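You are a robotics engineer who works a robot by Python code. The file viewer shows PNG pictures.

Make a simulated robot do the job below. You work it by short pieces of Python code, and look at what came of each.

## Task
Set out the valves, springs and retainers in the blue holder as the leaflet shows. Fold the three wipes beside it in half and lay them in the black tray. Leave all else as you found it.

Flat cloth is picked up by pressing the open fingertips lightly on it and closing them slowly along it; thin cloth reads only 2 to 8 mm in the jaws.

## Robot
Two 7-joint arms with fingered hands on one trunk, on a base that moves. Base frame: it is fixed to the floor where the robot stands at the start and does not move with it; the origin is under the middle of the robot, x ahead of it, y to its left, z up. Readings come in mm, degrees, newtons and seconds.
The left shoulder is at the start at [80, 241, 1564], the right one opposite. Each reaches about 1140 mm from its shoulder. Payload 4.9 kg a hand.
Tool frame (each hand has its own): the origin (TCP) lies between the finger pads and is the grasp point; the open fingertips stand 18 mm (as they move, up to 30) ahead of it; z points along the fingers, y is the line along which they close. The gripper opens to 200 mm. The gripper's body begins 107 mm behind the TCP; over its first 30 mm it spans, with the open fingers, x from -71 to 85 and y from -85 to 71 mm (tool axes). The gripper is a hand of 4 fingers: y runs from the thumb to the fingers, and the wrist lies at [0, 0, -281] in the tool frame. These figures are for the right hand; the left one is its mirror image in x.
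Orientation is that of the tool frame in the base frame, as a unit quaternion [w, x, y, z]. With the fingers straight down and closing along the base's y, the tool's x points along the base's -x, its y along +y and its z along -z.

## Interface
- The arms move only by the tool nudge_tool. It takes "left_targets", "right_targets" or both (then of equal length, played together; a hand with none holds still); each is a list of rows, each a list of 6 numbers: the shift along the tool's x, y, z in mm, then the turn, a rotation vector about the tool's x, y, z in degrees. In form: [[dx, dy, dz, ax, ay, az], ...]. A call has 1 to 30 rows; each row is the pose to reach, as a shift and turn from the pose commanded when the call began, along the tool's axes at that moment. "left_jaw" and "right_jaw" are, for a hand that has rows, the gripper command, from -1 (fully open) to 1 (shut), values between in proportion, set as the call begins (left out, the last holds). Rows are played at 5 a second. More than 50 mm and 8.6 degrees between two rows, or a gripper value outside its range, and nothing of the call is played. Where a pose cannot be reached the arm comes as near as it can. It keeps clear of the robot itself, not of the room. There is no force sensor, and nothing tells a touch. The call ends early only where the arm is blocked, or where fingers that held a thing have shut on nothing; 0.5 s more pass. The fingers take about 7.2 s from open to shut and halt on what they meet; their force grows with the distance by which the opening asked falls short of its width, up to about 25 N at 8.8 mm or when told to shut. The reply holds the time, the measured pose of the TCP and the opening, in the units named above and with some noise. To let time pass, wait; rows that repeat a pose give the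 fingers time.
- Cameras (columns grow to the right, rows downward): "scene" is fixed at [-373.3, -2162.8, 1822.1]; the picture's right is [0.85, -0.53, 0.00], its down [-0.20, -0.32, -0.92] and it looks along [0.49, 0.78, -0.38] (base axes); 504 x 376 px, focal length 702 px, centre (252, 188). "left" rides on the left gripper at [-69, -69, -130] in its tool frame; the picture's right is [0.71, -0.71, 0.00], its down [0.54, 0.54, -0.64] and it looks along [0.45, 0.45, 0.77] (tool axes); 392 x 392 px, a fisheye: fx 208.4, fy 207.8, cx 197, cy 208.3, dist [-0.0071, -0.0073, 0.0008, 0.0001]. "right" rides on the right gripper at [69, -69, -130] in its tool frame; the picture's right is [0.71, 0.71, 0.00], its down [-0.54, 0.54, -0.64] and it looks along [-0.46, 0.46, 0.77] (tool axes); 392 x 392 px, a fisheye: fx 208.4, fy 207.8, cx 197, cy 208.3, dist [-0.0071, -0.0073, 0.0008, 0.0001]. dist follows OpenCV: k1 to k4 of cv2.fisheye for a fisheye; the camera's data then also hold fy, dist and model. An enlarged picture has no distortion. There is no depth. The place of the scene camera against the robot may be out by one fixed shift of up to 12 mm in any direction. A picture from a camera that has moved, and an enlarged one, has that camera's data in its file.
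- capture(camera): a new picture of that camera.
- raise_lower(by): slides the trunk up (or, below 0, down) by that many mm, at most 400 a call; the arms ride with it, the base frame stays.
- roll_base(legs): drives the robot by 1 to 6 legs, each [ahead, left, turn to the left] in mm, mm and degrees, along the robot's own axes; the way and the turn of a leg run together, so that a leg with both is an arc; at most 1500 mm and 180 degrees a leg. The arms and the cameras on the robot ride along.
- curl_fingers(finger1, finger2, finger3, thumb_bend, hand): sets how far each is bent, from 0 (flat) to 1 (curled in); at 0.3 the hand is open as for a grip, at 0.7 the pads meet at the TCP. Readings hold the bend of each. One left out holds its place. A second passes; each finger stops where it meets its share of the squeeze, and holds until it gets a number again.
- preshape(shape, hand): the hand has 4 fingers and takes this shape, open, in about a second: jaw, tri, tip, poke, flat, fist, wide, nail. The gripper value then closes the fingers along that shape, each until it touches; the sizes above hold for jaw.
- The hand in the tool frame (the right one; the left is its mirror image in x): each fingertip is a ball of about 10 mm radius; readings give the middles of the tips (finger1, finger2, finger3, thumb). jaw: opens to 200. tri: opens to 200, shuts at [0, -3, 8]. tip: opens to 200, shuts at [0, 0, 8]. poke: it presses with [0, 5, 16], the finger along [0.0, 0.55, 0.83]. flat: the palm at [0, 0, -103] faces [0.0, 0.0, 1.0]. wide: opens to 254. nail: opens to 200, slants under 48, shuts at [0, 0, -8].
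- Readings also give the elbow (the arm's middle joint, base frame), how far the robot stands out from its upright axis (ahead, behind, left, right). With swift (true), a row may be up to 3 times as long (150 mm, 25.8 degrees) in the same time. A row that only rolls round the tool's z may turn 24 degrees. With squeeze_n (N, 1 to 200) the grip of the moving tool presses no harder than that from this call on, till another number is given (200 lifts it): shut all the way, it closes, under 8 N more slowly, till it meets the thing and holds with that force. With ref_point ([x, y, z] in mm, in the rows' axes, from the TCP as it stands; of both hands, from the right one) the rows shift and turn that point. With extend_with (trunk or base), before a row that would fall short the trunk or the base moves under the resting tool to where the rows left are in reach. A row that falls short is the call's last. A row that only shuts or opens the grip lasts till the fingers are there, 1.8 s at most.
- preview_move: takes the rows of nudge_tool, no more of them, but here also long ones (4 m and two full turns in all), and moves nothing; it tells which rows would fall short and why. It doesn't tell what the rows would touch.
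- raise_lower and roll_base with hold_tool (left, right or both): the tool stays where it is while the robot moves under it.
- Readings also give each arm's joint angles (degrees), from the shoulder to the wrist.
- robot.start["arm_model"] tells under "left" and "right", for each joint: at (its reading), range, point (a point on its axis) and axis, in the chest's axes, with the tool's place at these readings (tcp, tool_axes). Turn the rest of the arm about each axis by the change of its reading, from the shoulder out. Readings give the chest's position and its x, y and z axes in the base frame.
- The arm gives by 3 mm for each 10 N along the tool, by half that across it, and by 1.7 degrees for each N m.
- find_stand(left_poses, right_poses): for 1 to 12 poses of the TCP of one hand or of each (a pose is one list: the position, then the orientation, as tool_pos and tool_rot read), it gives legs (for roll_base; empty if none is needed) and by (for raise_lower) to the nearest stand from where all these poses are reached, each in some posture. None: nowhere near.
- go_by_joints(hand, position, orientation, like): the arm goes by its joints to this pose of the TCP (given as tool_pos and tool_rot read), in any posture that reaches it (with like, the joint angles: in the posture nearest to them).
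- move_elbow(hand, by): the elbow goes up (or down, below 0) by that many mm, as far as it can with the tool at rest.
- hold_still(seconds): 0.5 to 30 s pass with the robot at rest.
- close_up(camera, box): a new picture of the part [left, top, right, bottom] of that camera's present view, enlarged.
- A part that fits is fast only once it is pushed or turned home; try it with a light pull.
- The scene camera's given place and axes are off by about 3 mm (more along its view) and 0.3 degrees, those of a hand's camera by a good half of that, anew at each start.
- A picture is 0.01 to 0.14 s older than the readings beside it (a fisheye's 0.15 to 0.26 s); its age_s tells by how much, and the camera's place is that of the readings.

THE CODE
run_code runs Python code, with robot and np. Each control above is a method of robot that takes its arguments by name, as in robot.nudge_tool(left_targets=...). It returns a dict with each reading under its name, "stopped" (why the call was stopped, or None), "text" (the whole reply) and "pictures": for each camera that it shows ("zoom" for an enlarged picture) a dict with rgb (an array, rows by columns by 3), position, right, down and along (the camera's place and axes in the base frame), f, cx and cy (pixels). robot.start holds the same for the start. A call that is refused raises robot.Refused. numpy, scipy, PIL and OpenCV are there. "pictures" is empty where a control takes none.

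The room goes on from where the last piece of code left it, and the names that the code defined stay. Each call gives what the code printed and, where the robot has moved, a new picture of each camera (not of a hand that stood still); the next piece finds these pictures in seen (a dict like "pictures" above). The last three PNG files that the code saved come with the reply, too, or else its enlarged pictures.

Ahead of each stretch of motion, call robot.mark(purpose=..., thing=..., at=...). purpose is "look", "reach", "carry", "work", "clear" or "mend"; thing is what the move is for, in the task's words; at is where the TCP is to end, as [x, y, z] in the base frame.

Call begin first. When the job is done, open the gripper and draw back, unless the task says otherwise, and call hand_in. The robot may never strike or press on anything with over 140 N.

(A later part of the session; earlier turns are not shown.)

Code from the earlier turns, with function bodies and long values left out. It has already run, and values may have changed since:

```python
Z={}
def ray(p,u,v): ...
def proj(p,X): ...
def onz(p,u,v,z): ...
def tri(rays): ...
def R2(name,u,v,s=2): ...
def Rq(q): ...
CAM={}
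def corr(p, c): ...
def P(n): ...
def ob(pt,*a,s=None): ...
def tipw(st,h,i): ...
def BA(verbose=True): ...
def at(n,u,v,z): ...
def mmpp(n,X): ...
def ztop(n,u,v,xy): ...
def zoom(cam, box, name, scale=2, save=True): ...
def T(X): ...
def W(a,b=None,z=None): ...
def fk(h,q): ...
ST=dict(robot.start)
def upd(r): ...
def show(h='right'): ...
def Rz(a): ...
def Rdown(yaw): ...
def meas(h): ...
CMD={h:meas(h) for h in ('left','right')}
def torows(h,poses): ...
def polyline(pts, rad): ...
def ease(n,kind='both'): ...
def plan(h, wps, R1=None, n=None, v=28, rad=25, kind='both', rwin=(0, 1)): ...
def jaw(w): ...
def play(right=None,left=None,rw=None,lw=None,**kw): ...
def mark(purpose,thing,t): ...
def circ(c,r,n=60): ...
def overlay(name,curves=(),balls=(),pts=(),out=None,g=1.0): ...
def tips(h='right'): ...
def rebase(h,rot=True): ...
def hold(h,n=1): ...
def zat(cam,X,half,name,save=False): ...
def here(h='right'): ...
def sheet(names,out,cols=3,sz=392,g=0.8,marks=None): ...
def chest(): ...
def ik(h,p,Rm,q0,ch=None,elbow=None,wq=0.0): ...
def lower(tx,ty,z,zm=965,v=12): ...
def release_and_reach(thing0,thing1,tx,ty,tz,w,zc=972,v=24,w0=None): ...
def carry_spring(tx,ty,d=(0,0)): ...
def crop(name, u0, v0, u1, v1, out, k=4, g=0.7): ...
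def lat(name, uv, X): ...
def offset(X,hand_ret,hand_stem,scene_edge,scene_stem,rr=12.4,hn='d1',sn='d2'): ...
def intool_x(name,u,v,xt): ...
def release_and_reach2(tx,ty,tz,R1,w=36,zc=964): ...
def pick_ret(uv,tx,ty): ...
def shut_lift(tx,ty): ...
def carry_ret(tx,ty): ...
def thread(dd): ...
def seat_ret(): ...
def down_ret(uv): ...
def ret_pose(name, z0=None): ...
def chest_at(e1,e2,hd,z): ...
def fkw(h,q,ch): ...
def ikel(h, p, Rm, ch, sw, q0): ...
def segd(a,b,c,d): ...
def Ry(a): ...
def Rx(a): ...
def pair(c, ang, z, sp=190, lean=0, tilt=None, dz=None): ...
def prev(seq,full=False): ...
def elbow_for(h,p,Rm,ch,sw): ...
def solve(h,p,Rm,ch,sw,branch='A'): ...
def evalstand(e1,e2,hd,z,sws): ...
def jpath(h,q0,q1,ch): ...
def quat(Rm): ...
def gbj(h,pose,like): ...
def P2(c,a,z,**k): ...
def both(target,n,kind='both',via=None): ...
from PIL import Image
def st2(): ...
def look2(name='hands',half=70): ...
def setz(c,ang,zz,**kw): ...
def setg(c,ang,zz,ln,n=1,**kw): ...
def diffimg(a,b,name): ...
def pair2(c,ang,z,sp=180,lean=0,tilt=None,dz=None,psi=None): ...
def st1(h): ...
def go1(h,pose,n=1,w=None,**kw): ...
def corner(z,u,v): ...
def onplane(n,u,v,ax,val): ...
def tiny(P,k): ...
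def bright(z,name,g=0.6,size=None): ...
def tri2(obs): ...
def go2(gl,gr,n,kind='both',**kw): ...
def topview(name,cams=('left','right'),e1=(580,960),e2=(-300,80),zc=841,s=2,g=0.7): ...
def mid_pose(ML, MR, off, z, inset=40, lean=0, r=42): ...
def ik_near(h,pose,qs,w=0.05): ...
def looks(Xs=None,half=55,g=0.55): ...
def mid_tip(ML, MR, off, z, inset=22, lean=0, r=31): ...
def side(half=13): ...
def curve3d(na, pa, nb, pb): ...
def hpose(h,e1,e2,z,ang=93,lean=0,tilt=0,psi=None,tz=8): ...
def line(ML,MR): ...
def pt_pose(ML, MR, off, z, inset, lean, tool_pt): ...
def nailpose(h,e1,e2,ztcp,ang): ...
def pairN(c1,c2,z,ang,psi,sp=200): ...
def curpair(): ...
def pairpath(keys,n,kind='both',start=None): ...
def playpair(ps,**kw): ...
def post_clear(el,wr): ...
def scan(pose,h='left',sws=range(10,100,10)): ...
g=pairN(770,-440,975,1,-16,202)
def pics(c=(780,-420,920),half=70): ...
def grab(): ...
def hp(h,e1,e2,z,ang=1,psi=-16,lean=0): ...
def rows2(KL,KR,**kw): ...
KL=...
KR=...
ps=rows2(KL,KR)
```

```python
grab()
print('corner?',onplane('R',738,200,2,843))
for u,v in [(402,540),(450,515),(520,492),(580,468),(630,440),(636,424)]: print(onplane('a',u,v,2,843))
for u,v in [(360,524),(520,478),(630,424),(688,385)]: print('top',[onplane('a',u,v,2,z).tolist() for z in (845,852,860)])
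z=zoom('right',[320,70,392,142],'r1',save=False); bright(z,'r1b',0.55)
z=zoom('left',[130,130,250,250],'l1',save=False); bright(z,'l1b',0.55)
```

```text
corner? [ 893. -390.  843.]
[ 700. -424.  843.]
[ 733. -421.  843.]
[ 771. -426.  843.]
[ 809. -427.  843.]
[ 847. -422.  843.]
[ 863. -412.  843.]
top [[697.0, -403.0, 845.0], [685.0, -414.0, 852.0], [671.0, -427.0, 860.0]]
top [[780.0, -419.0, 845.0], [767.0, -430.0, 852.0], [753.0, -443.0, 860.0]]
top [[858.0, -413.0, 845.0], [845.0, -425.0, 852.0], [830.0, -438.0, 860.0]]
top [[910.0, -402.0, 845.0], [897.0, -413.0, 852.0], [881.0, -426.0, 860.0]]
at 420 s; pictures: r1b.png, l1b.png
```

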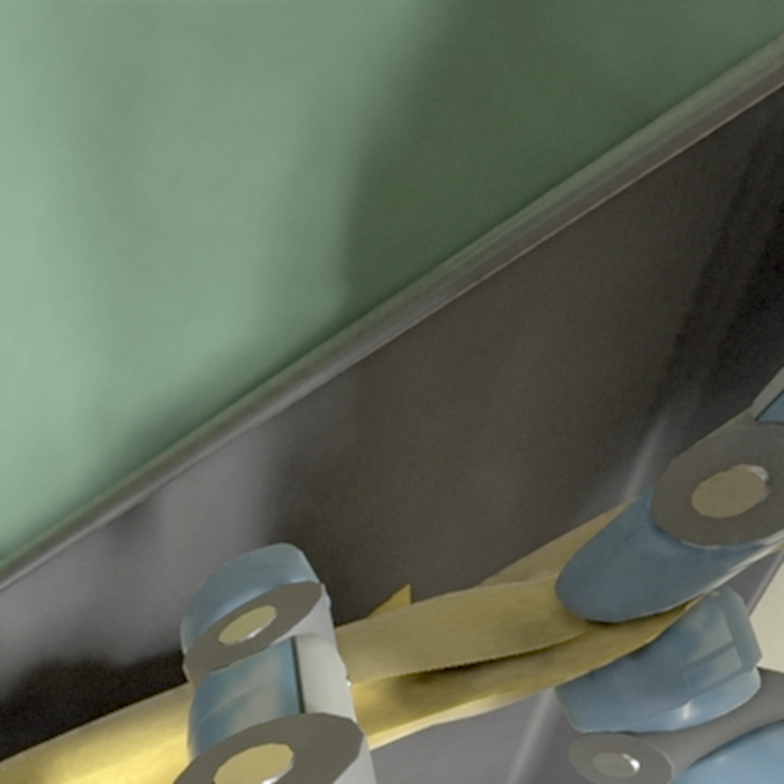

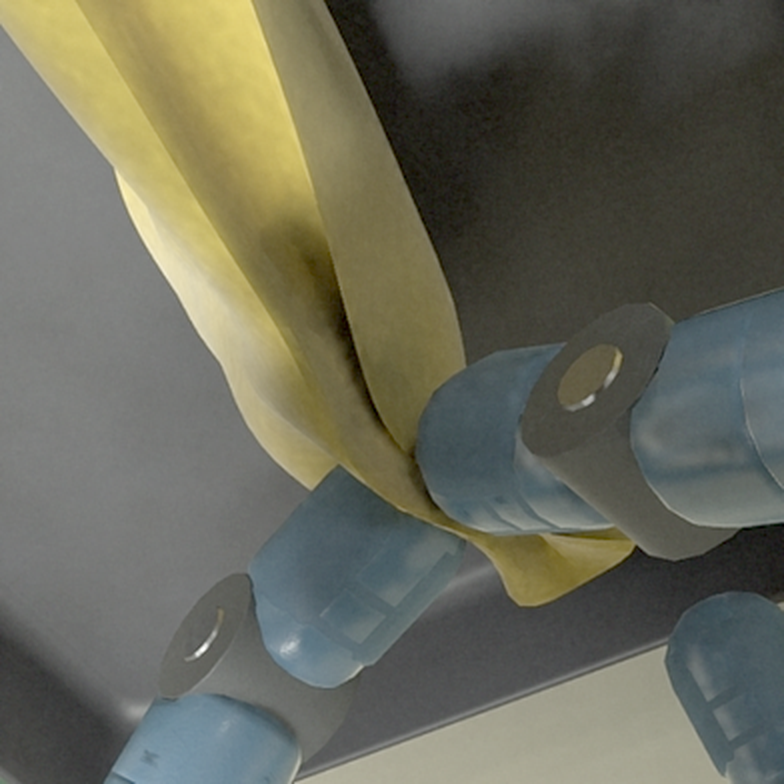

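```python
mark('mend','yellow wipe',(770,-455,879))
keys=[(770,-362,945,1,-16,202),(770,-335,982,1,-16,202),(770,-298,993,1,-16,202),(770,-272,975,1,-16,202),(770,-270,946,1,-16,202),(770,-290,928,1,-16,202),(770,-335,915,1,-16,202)]
ps=pairpath(keys,16); print(prev(ps[::3]+[ps[-1]]))
print(T(ST['left_elbow']))
t=robot.preview_move(left_targets=torows('left',[p['left'] for p in ps[:10]]),right_targets=torows('right',[p['right'] for p in ps[:10]])); print(t['text'][:1200])
print(scan(ps[9]['left']))
```

```text
every row is in reach
[ 542.8 -131.3 1293. ]
every row is in reach
left fingertips at the last pose, as now bent (base frame): [[839.0, -68.0, 941.0], [917.0, -30.0, 954.0], [965.0, 14.0, 941.0], [906.0, -14.0, 957.0]]
right fingertips at the last pose, as now bent (base frame): [[828.0, -9.0, 951.0], [724.0, -88.0, 954.0], [607.0, -151.0, 950.0], [712.0, -71.0, 954.0]]
L=777 10:j6=103,e2=-194,z=1136,cl=268 | 20:j6=102,e2=-163,z=1145,cl=237 | 30:j6=100,e2=-134,z=1158,cl=208 | 40:j6=97,e2=-107,z=1176,cl=181 | 50:j6=94,e2=-85,z=1199,cl=157 | 60:j6=91,e2=-67,z=1225,cl=137 | 70:j6=87,e2=-54,z=1254,cl=122 | 80:j6=82,e2=-46,z=1285,cl=113 | 90:j6=78,e2=-44,z=1317,cl=109
at 420 s; pictures: scene
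```

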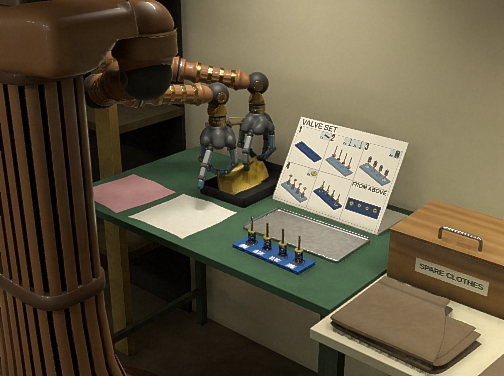

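```python
keys=[(770,-362,945,1,-16,202),(770,-335,982,1,-16,202),(770,-298,993,1,-16,202),(770,-272,975,1,-16,202),(770,-270,946,1,-16,202),(770,-290,928,1,-16,202),(770,-335,915,1,-16,202),(770,-370,906,1,-16,202)]
ps=pairpath(keys,22); playpair(ps); pics(c=(780,-380,890),half=45)
```

```text
left t 427.5 cmdz 898.0 err [-1.2  0.4  0.5] [-0.0, -0.3, -0.1] grip 72.3 r [85.5, 10.5, 65.7, 10.1] tz [7.8, -5.2, 8.5, -7.8] z [899.1, 911.7, 897.7, 914.3]
  right t 427.5 cmdz 898.0 err [0.1 0.1 0.2] [-0.1, -0.0, -0.1] grip 0.0 r [131.2, 9.9, 130.9, 10.8] tz [-1.9, -5.6, -1.7, -6.1] z [908.0, 911.8, 908.0, 912.3]
at 428 s; pictures: scene, right, left, sc.png, hands.png
```

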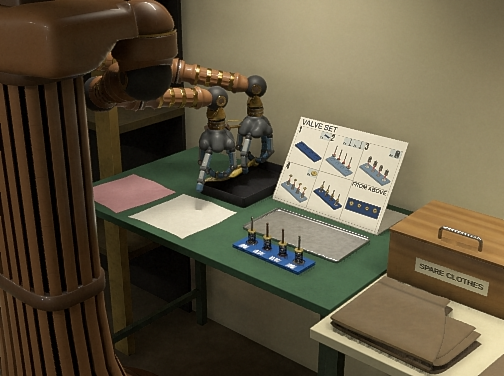

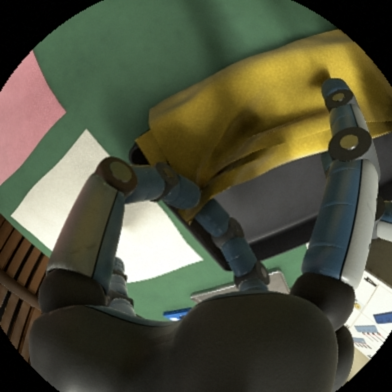

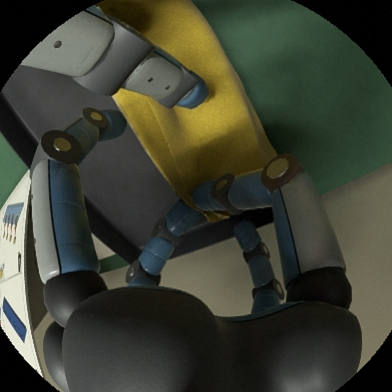

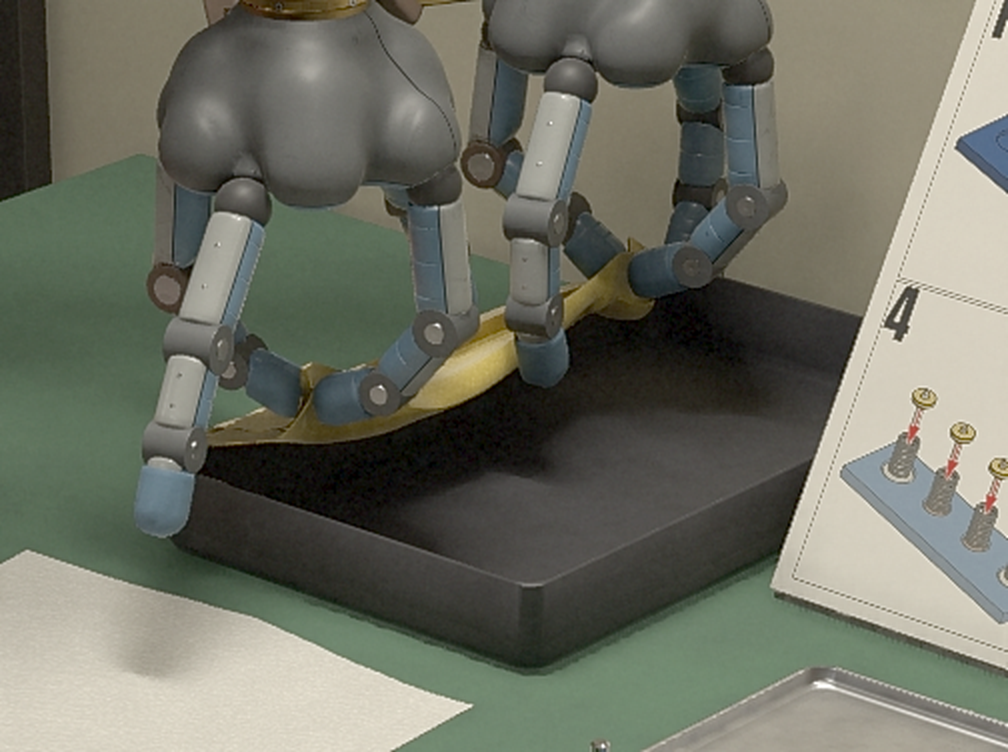

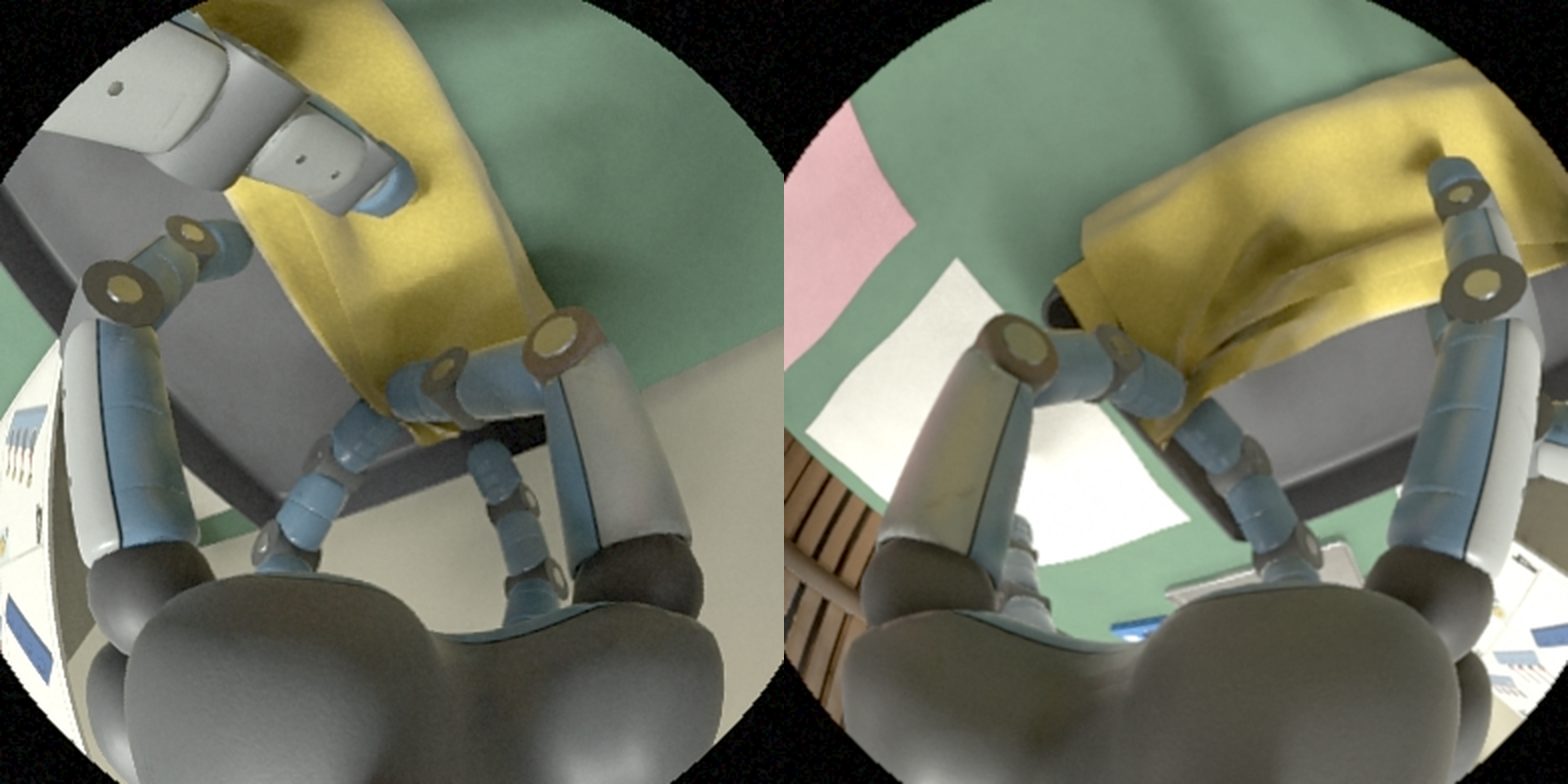

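```python
keys=[(773,-405,895,1,-16,202),(776,-437,884,1,-16,202),(776,-458,877,1,-16,202)]
ps=pairpath(keys,9); playpair(ps); pics(c=(780,-420,870),half=45); topview('tv',e1=(600,980),e2=(-550,-280),zc=845)
```

```text
left t 431.4 cmdz 869.0 err [-0.8 -0.4  0.4] [-0.0, -0.3, -0.1] grip 72.3 r [85.5, 10.5, 65.7, 10.1] tz [7.8, -5.3, 8.5, -7.8] z [870.0, 882.7, 868.6, 885.2]
  right t 431.4 cmdz 869.0 err [-0.1 -0.3  0. ] [-0.1, -0.0, -0.1] grip 0.0 r [131.2, 9.9, 130.9, 10.8] tz [-1.9, -5.6, -1.7, -6.1] z [878.8, 882.6, 878.8, 883.1]
at 431 s; pictures: scene, right, left, sc.png, hands.png, tv.png
```

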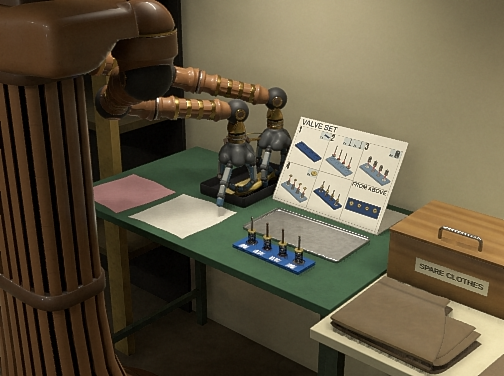

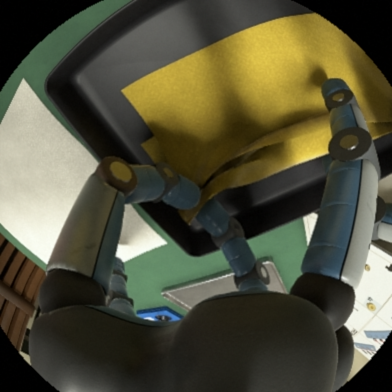

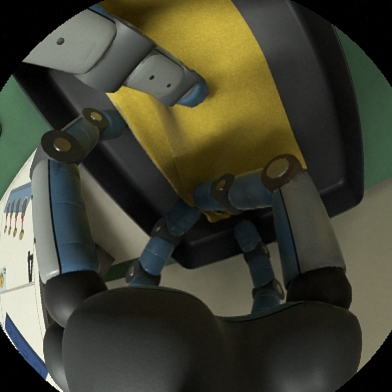

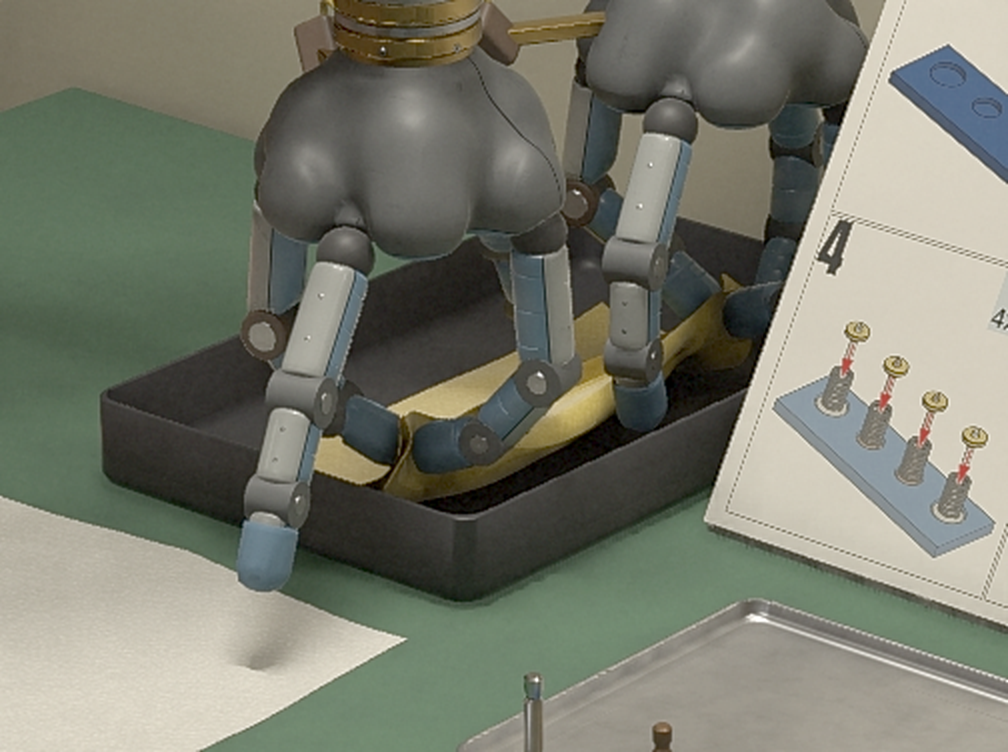

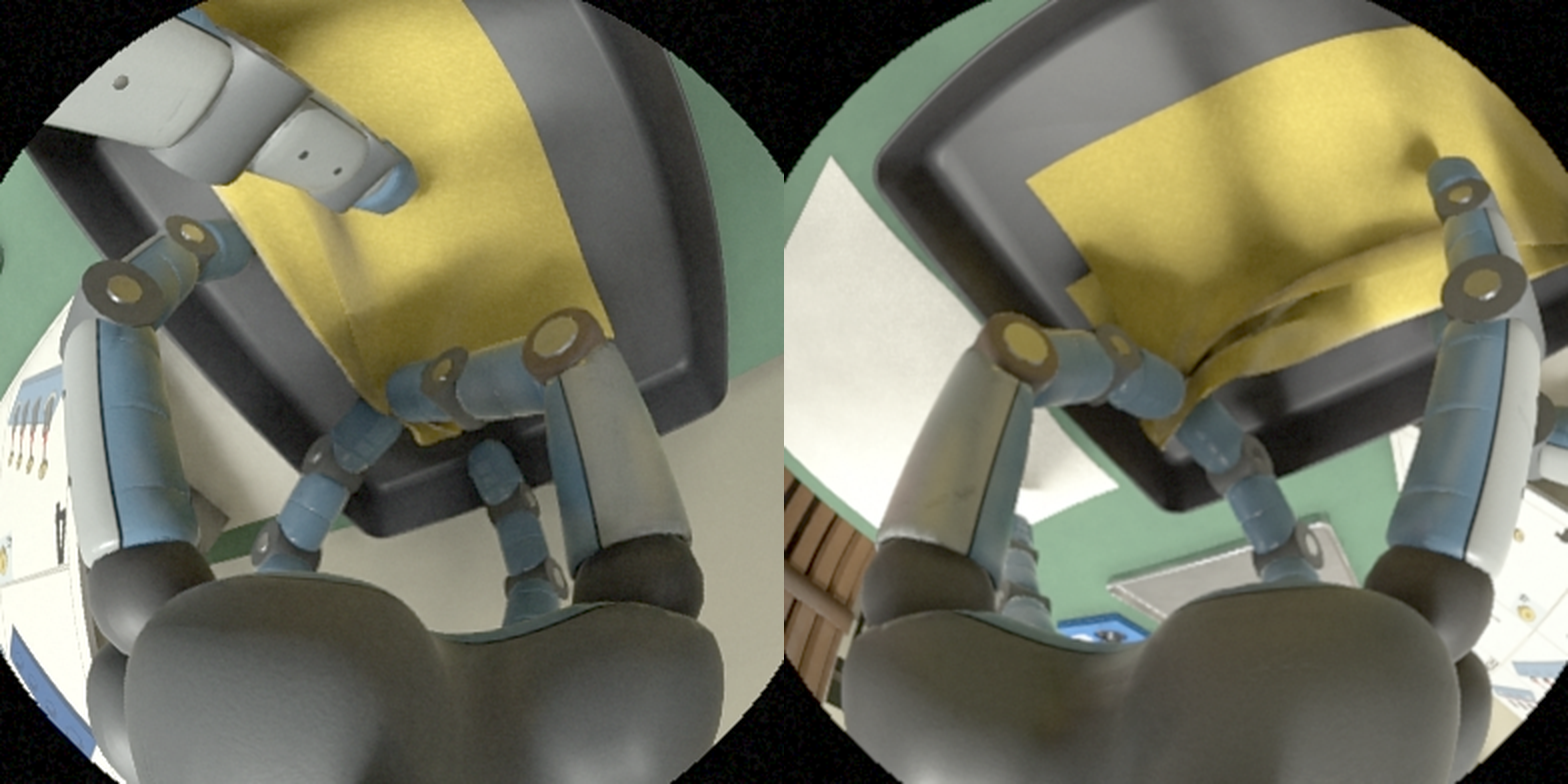

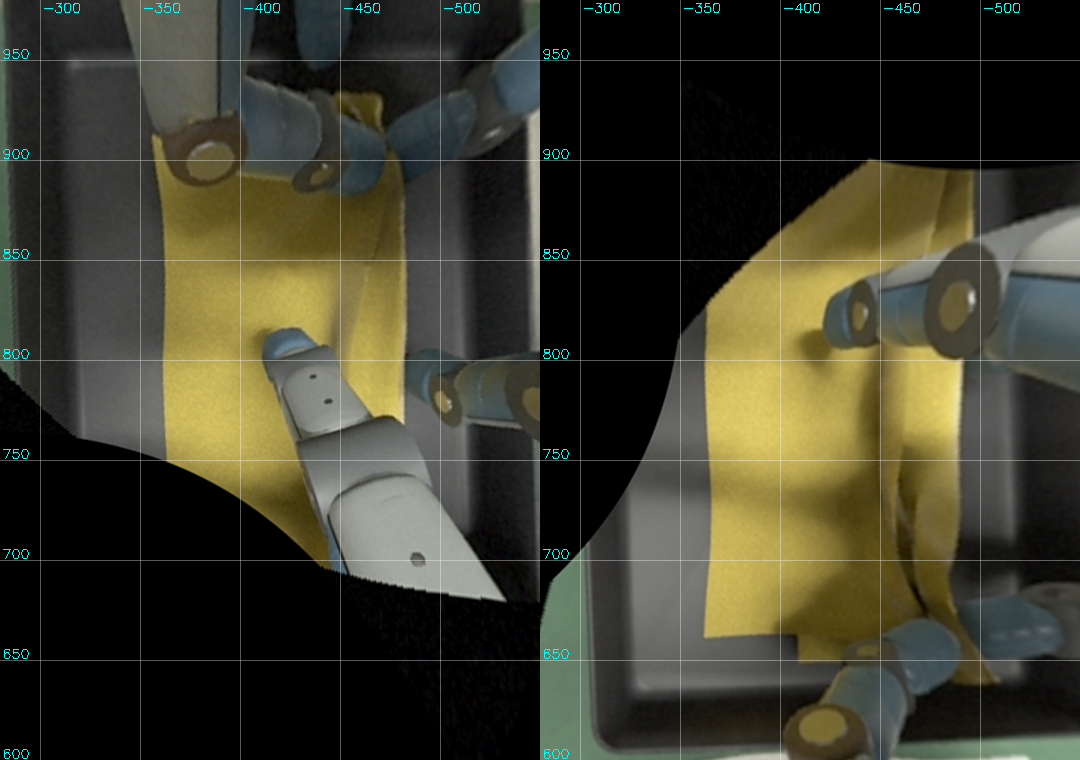

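```python
mark('mend','yellow wipe',(774,-455,965))
keys=[(775,-448,905,1,-16,202),(774,-445,940,1,-16,202),(773,-455,966,1,-16,202)]
ps=pairpath(keys,9); playpair(ps); pics(c=(780,-440,900),half=45)
```

```text
left t 433.6 cmdz 958.0 err [-0.6  0.1  0.7] [-0.0, -0.3, -0.1] grip 72.3 r [85.5, 10.5, 65.7, 10.1] tz [7.8, -5.3, 8.5, -7.8] z [959.3, 972.0, 957.9, 974.5]
  right t 433.6 cmdz 958.0 err [ 0.  -0.1  0.4] [-0.1, -0.0, -0.1] grip 0.0 r [131.2, 9.9, 130.9, 10.8] tz [-1.9, -5.6, -1.7, -6.1] z [968.2, 972.0, 968.2, 972.5]
at 434 s; pictures: scene, right, left, sc.png, hands.png
```

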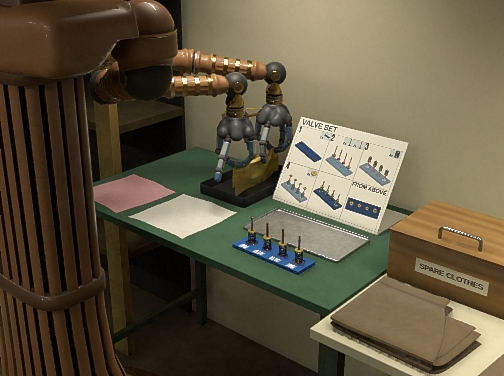

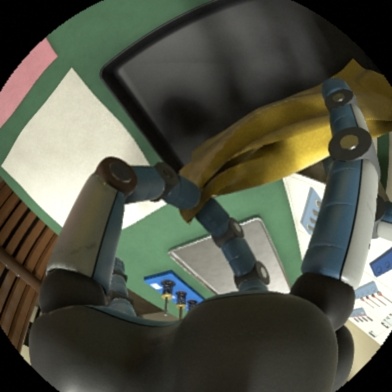

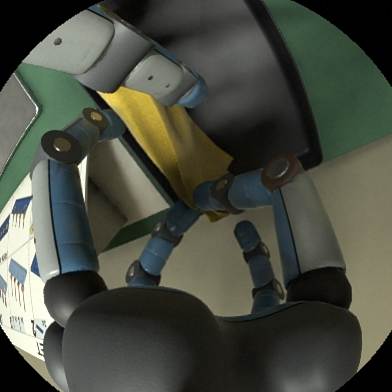

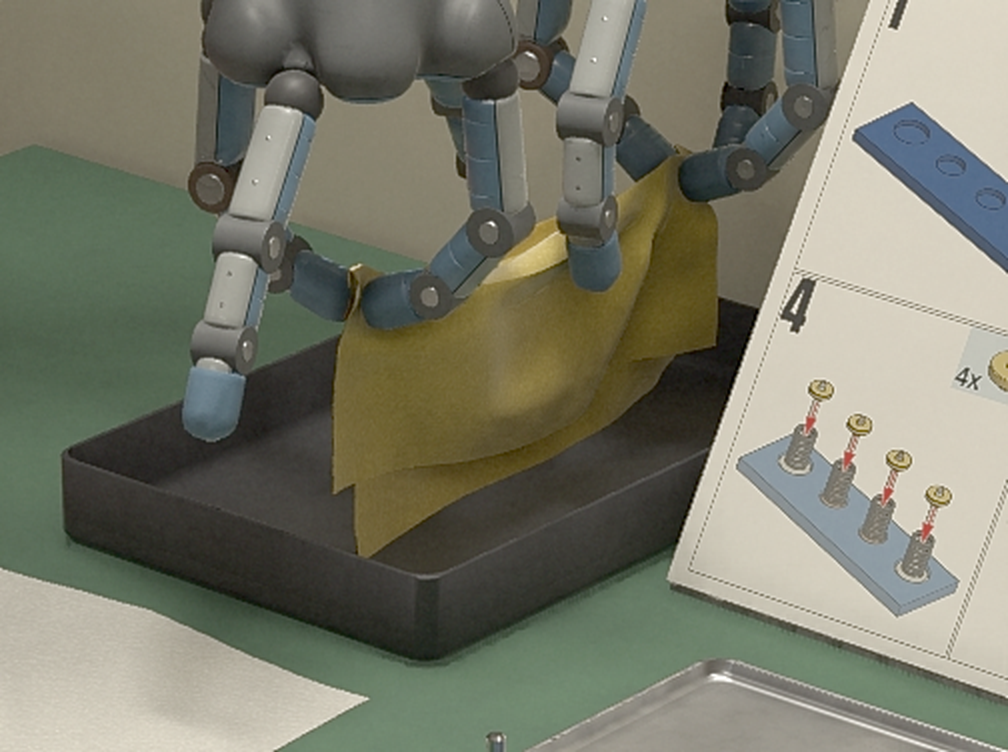

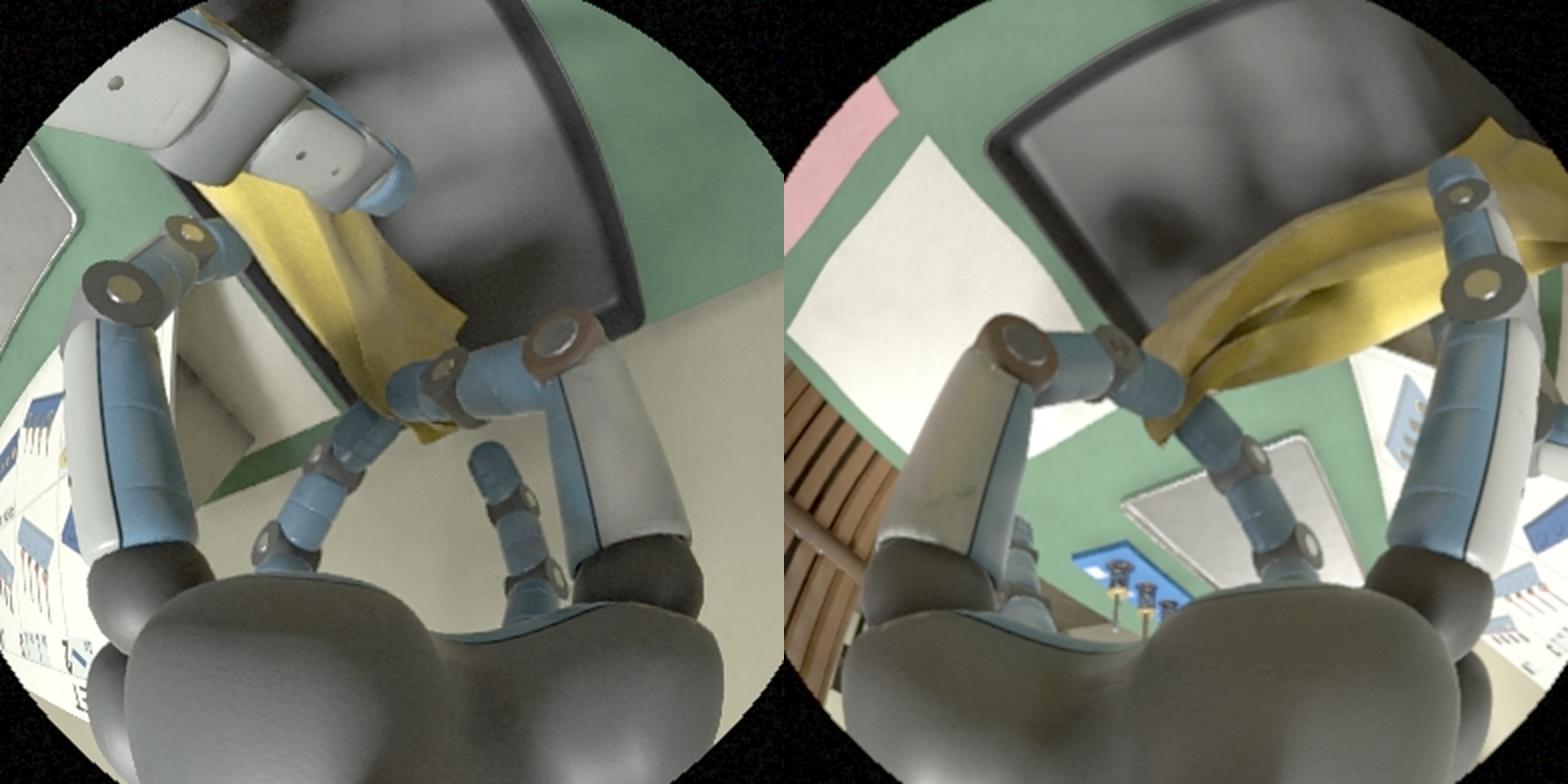

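```python
grab()
print('near long',tri2([('a',360,558),('R',1168-784,302)]))
print('near short',tri2([('a',333,492),('R',1143-784,340)]))
print('far long',tri2([('L',467,318),('R',1491-784,116)]))
for e in (-445,-455,-465,-475): print('far short',onplane('a',717,345,1,e))
print(T(CMD['left'][0]),T(CMD['right'][0]))
```

```text
near long (array([ 664.6, -462. ,  860.7]), [1.7, 1.7])
near short (array([ 649.3, -462.1,  894.9]), [1.4, 1.4])
far long (array([ 906.8, -420. ,  863.4]), [0.1, 0.1])
far short [ 915. -445.  878.]
far short [ 903. -455.  884.]
far short [ 891. -465.  890.]
far short [ 879. -475.  896.]
[ 874.  -453.2  966. ] [ 672.  -456.8  966. ]
at 434 s; pictures: none, as the robot has not moved
```

```python
for ln in (15,-15):
    p,Rm=hp('left',874,-470,945,lean=ln); print(ln,T(p-200*Rm[:,2]))
sg=1 if T(hp('left',874,-470,945,lean=15)[0]-200*hp('left',874,-470,945,lean=15)[1][:,2])[1]>-470 else -1
KL=[(-456,965,2),(-463,961,7),(-469,956,12),(-472,950,15),(-472,944,15),(-466,939,13),(-450,937,8),(-428,935,3),(-414,934,0),(-418,934,0),(-430,933,0),(-436,930,0),(-437,924,0),(-436,918,0)]
KR=[(-458,965),(-460,962),(-462,958),(-463,953),(-462,948),(-457,943),(-446,938),(-433,934),(-426,932),(-432,931),(-446,930),(-455,926),(-457,918),(-456,910)]
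ps=[{'left':hp('left',873,a[0],a[1],lean=sg*a[2]),'right':hp('right',672,*b)} for a,b in zip(KL,KR)]
print(prev(ps))
p,Rm=ps[3]['left']; print('knuckle',T(p+Rm@np.array([0,90,-35])),T(p+Rm@np.array([0,-90,-35])))
```

```text
15 [ 858.9 -420.5 1138.2]
-15 [ 889.1 -519.5 1138.2]
every row is in reach
knuckle [ 895.8 -546.5 1007.1] [ 844.9 -380.2  960.5]
at 434 s; pictures: scene
```

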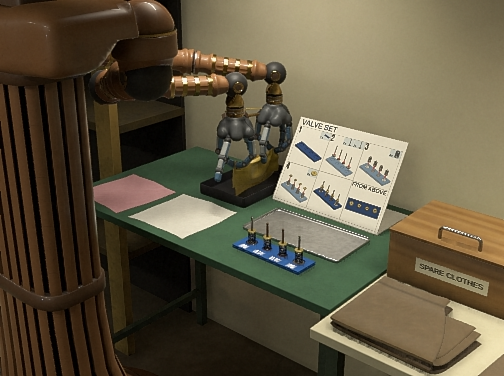

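```python
mark('carry','yellow wipe',(773,-388,879))
playpair(ps); pics(c=(780,-430,880),half=42)
```

```text
left t 437.2 cmdz 910.0 err [-0.8 -0.1  0.9] [0.0, -0.1, 0.1] grip 72.3 r [85.5, 10.5, 65.7, 10.1] tz [7.8, -5.3, 8.5, -7.8] z [911.3, 924.2, 910.3, 926.7]
  right t 437.2 cmdz 902.0 err [0.2 0.1 0.4] [-0.1, -0.0, -0.1] grip 0.0 r [131.2, 9.9, 130.9, 10.8] tz [-1.9, -5.6, -1.7, -6.1] z [912.2, 916.0, 912.2, 916.5]
at 437 s; pictures: scene, right, left, sc.png, hands.png
```

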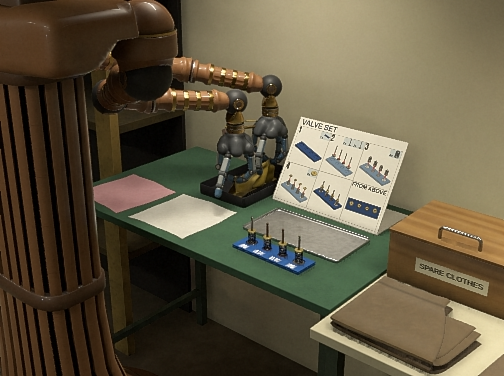

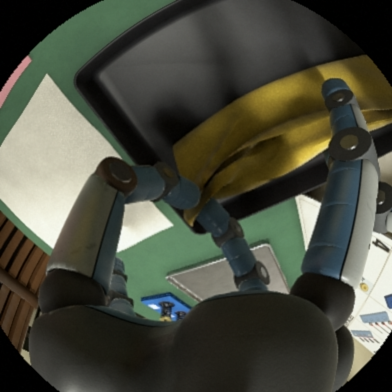

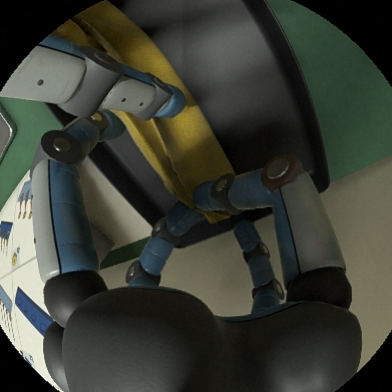

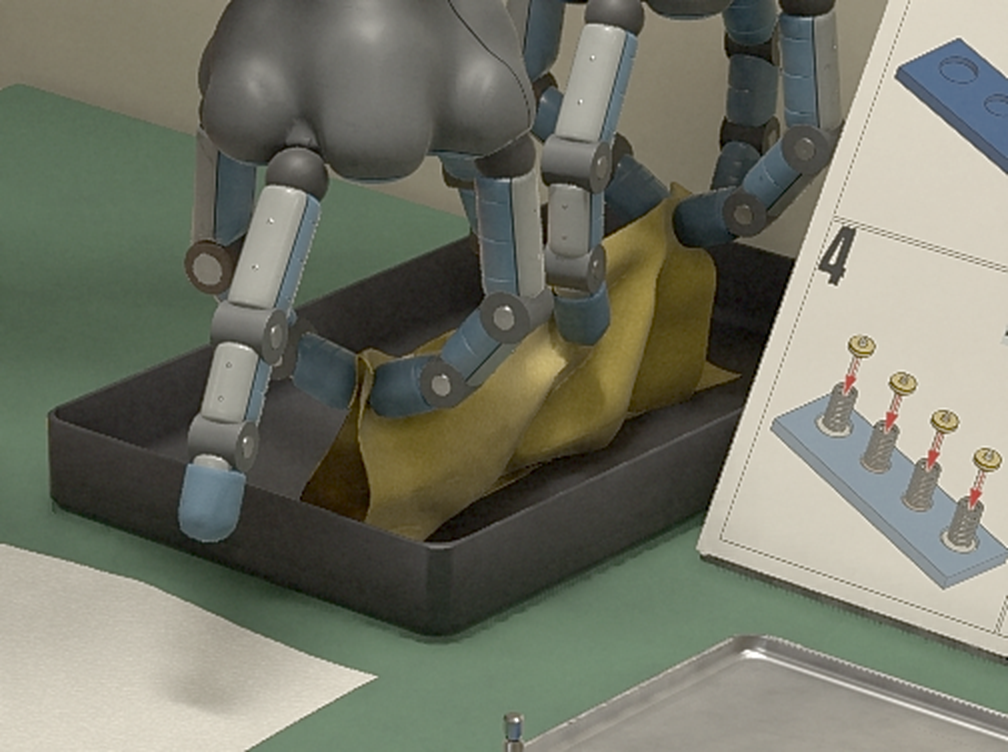

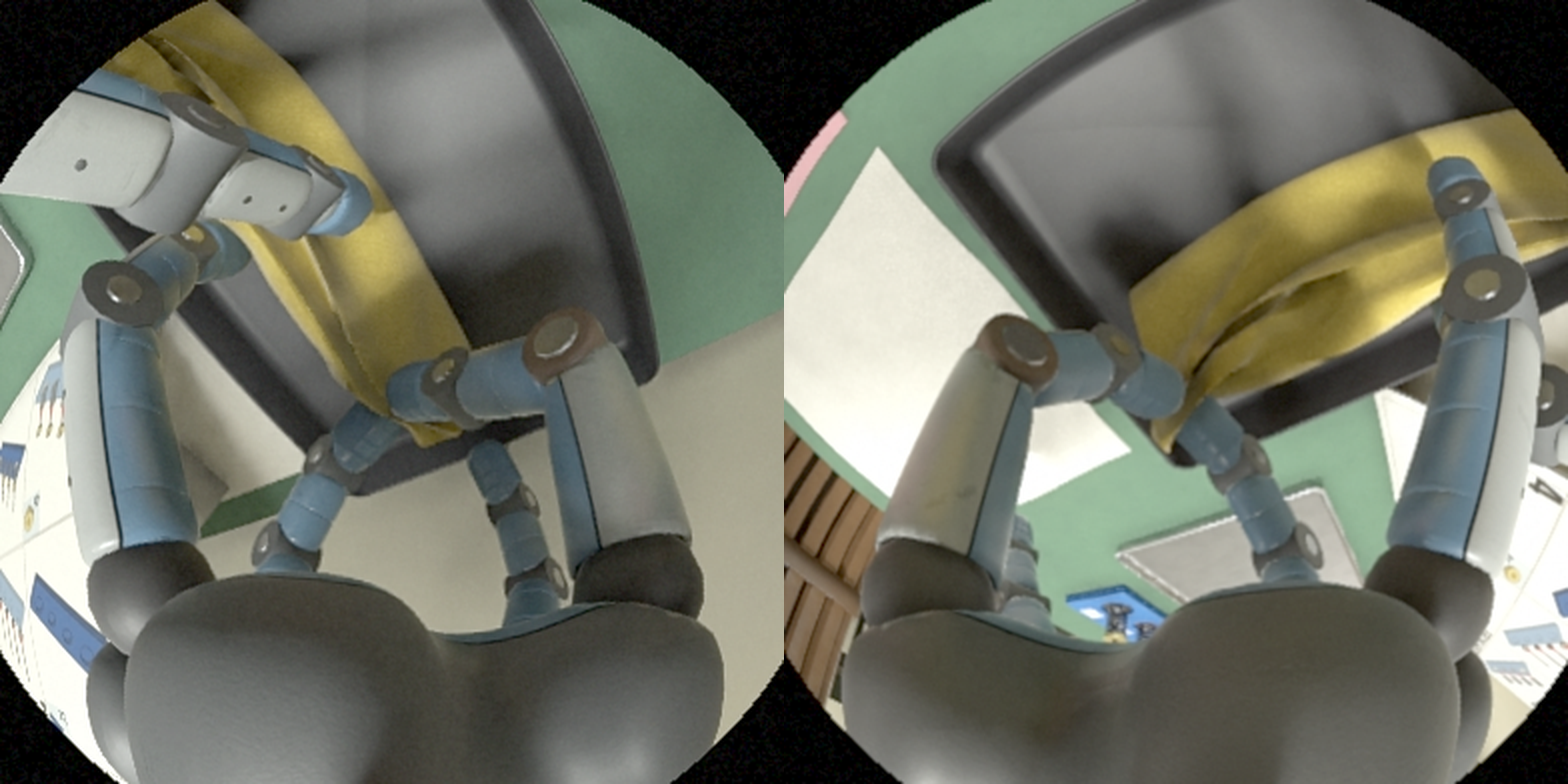

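```python
print('far long',onplane('a',742,376,2,843),'far short',onplane('a',698,392,2,845))
for u,v in [(425,538),(480,497),(540,468),(600,448),(630,416),(690,398)]: print(onplane('a',u,v,2,844))
z=zat('scene',W(800,-445,850),20,'b'); bright(z,'b',0.5)
```

```text
far long [ 914. -442.  843.] far short [ 885. -443.  845.]
[ 701. -461.  844.]
[ 745. -449.  844.]
[ 783. -447.  844.]
[ 815. -451.  844.]
[ 848. -438.  844.]
[ 880. -444.  844.]
at 437 s; pictures: b.png
```

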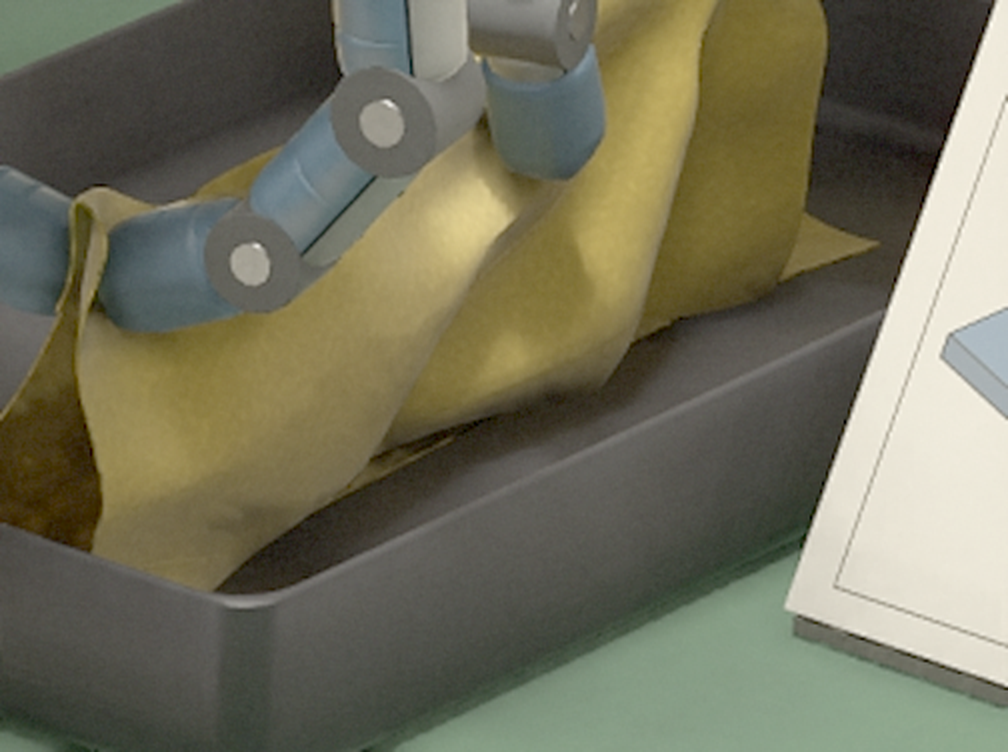

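```python
KL=[(-431,919),(-418,918),(-402,912),(-386,901),(-374,891),(-368,885),(-367,884)]
KR=[(-452,911),(-441,910),(-427,905),(-412,896),(-401,886),(-395,880),(-394,878)]
ps=[{'left':hp('left',873,*a),'right':hp('right',672,*b)} for a,b in zip(KL,KR)]
playpair(ps); pics(c=(780,-410,870),half=42); topview('tv',e1=(600,980),e2=(-550,-280),zc=845)
```

```text
left t 439.2 cmdz 876.0 err [-0.9  0.5  0.8] [0.0, -0.1, 0.1] grip 72.3 r [85.5, 10.5, 65.7, 10.1] tz [7.8, -5.3, 8.5, -7.8] z [877.2, 890.1, 876.2, 892.6]
  right t 439.2 cmdz 870.0 err [-0.6 -0.1  0.1] [-0.1, -0.0, -0.1] grip 0.0 r [131.2, 9.9, 130.9, 10.8] tz [-1.9, -5.6, -1.7, -6.1] z [879.9, 883.7, 879.9, 884.2]
at 440 s; pictures: scene, right, left, sc.png, hands.png, tv.png
```

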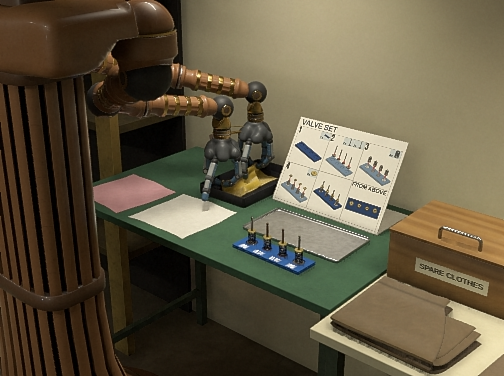

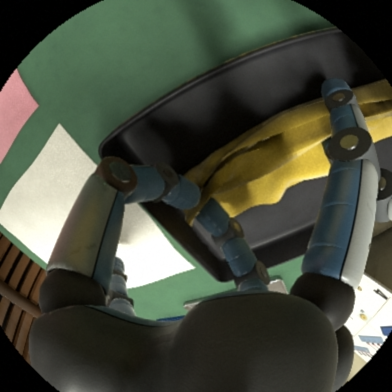

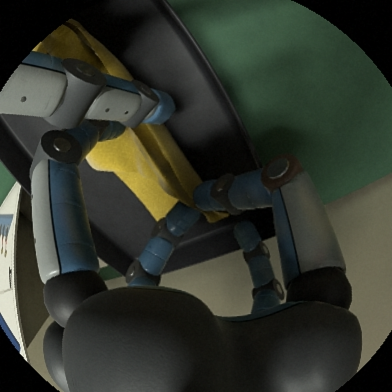

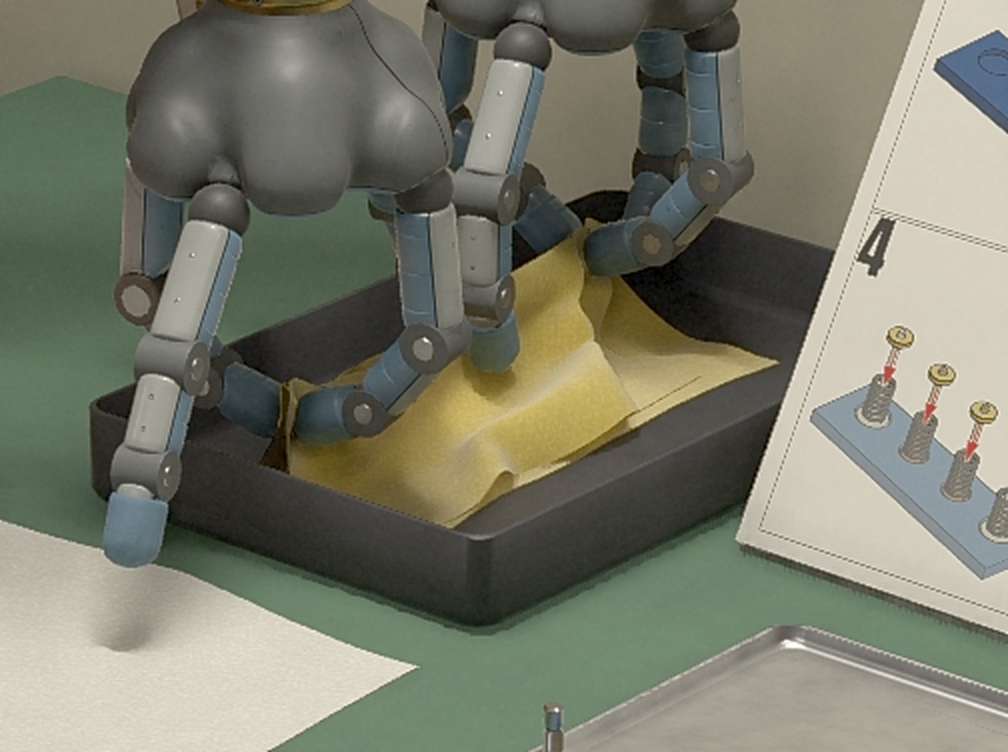

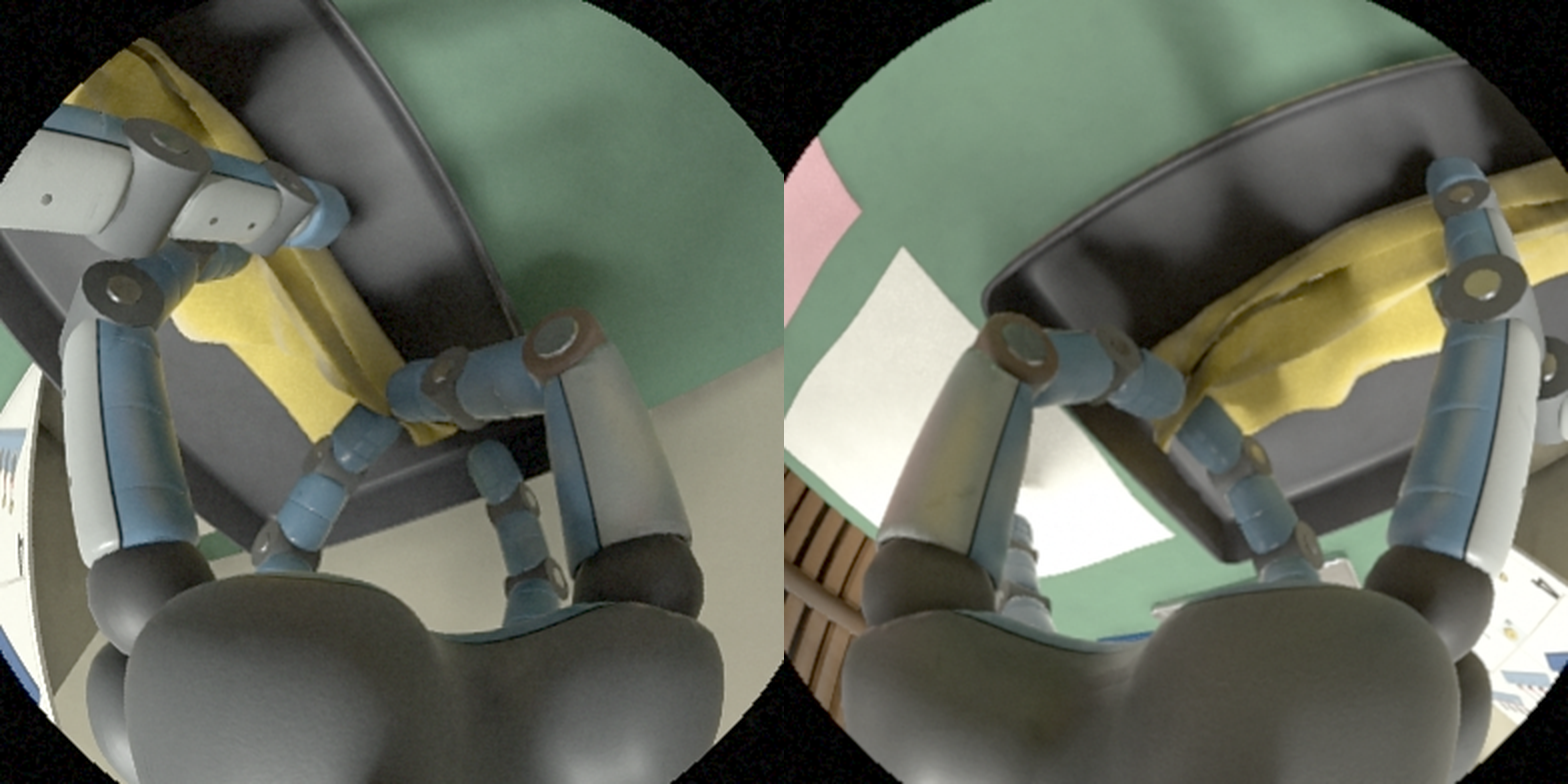

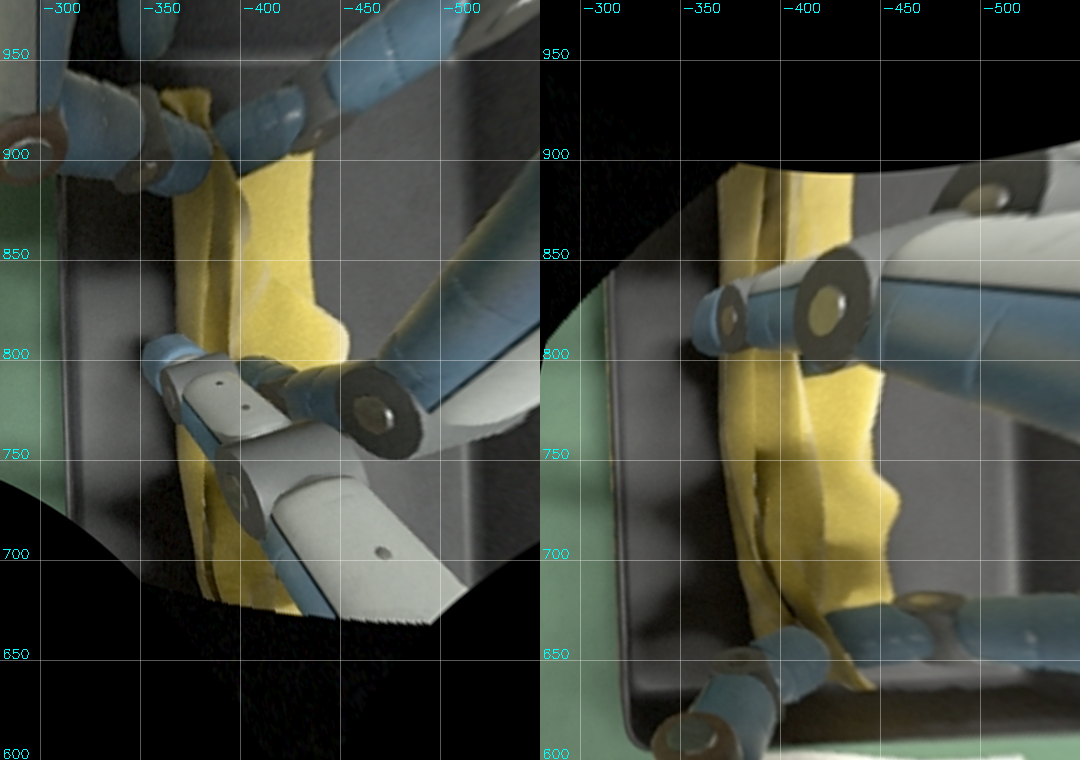

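```python
mark('clear','yellow wipe',(773,-380,960))
r=upd(robot.curl_fingers(finger2=0.63,thumb_bend=0.64,hand='left')); st1('left'); print(ST['left_bend'])
r=go1('right',hp('right',672,-394,878),w=30); print(r['stopped']); st1('right'); st1('left')
pics(c=(780,-410,870),half=42)
```

```text
left t 440.9 cmdz 876.0 err [-0.9 -0.   0.6] [0.0, -0.1, 0.1] grip 73.7 r [85.5, 23.7, 65.7, 23.8] tz [7.8, 5.0, 8.5, 7.7] z [877.0, 879.6, 876.0, 876.9]
[0.4, 0.65, 0.48, 0.64]
None
  right t 441.8 cmdz 870.0 err [-0.5 -0.1  0.3] [-0.1, -0.0, -0.1] grip 30.0 r [146.4, 23.7, 145.8, 24.1] tz [-12.3, -7.7, -13.0, -8.3] z [890.5, 886.0, 891.4, 886.6]
  left t 441.8 cmdz 876.0 err [-1.   0.   0.6] [0.0, -0.1, 0.1] grip 73.8 r [85.5, 26.5, 65.7, 25.2] tz [7.8, 8.3, 8.5, 7.6] z [877.0, 876.3, 876.0, 877.0]
at 442 s; pictures: scene, right, sc.png, hands.png
```

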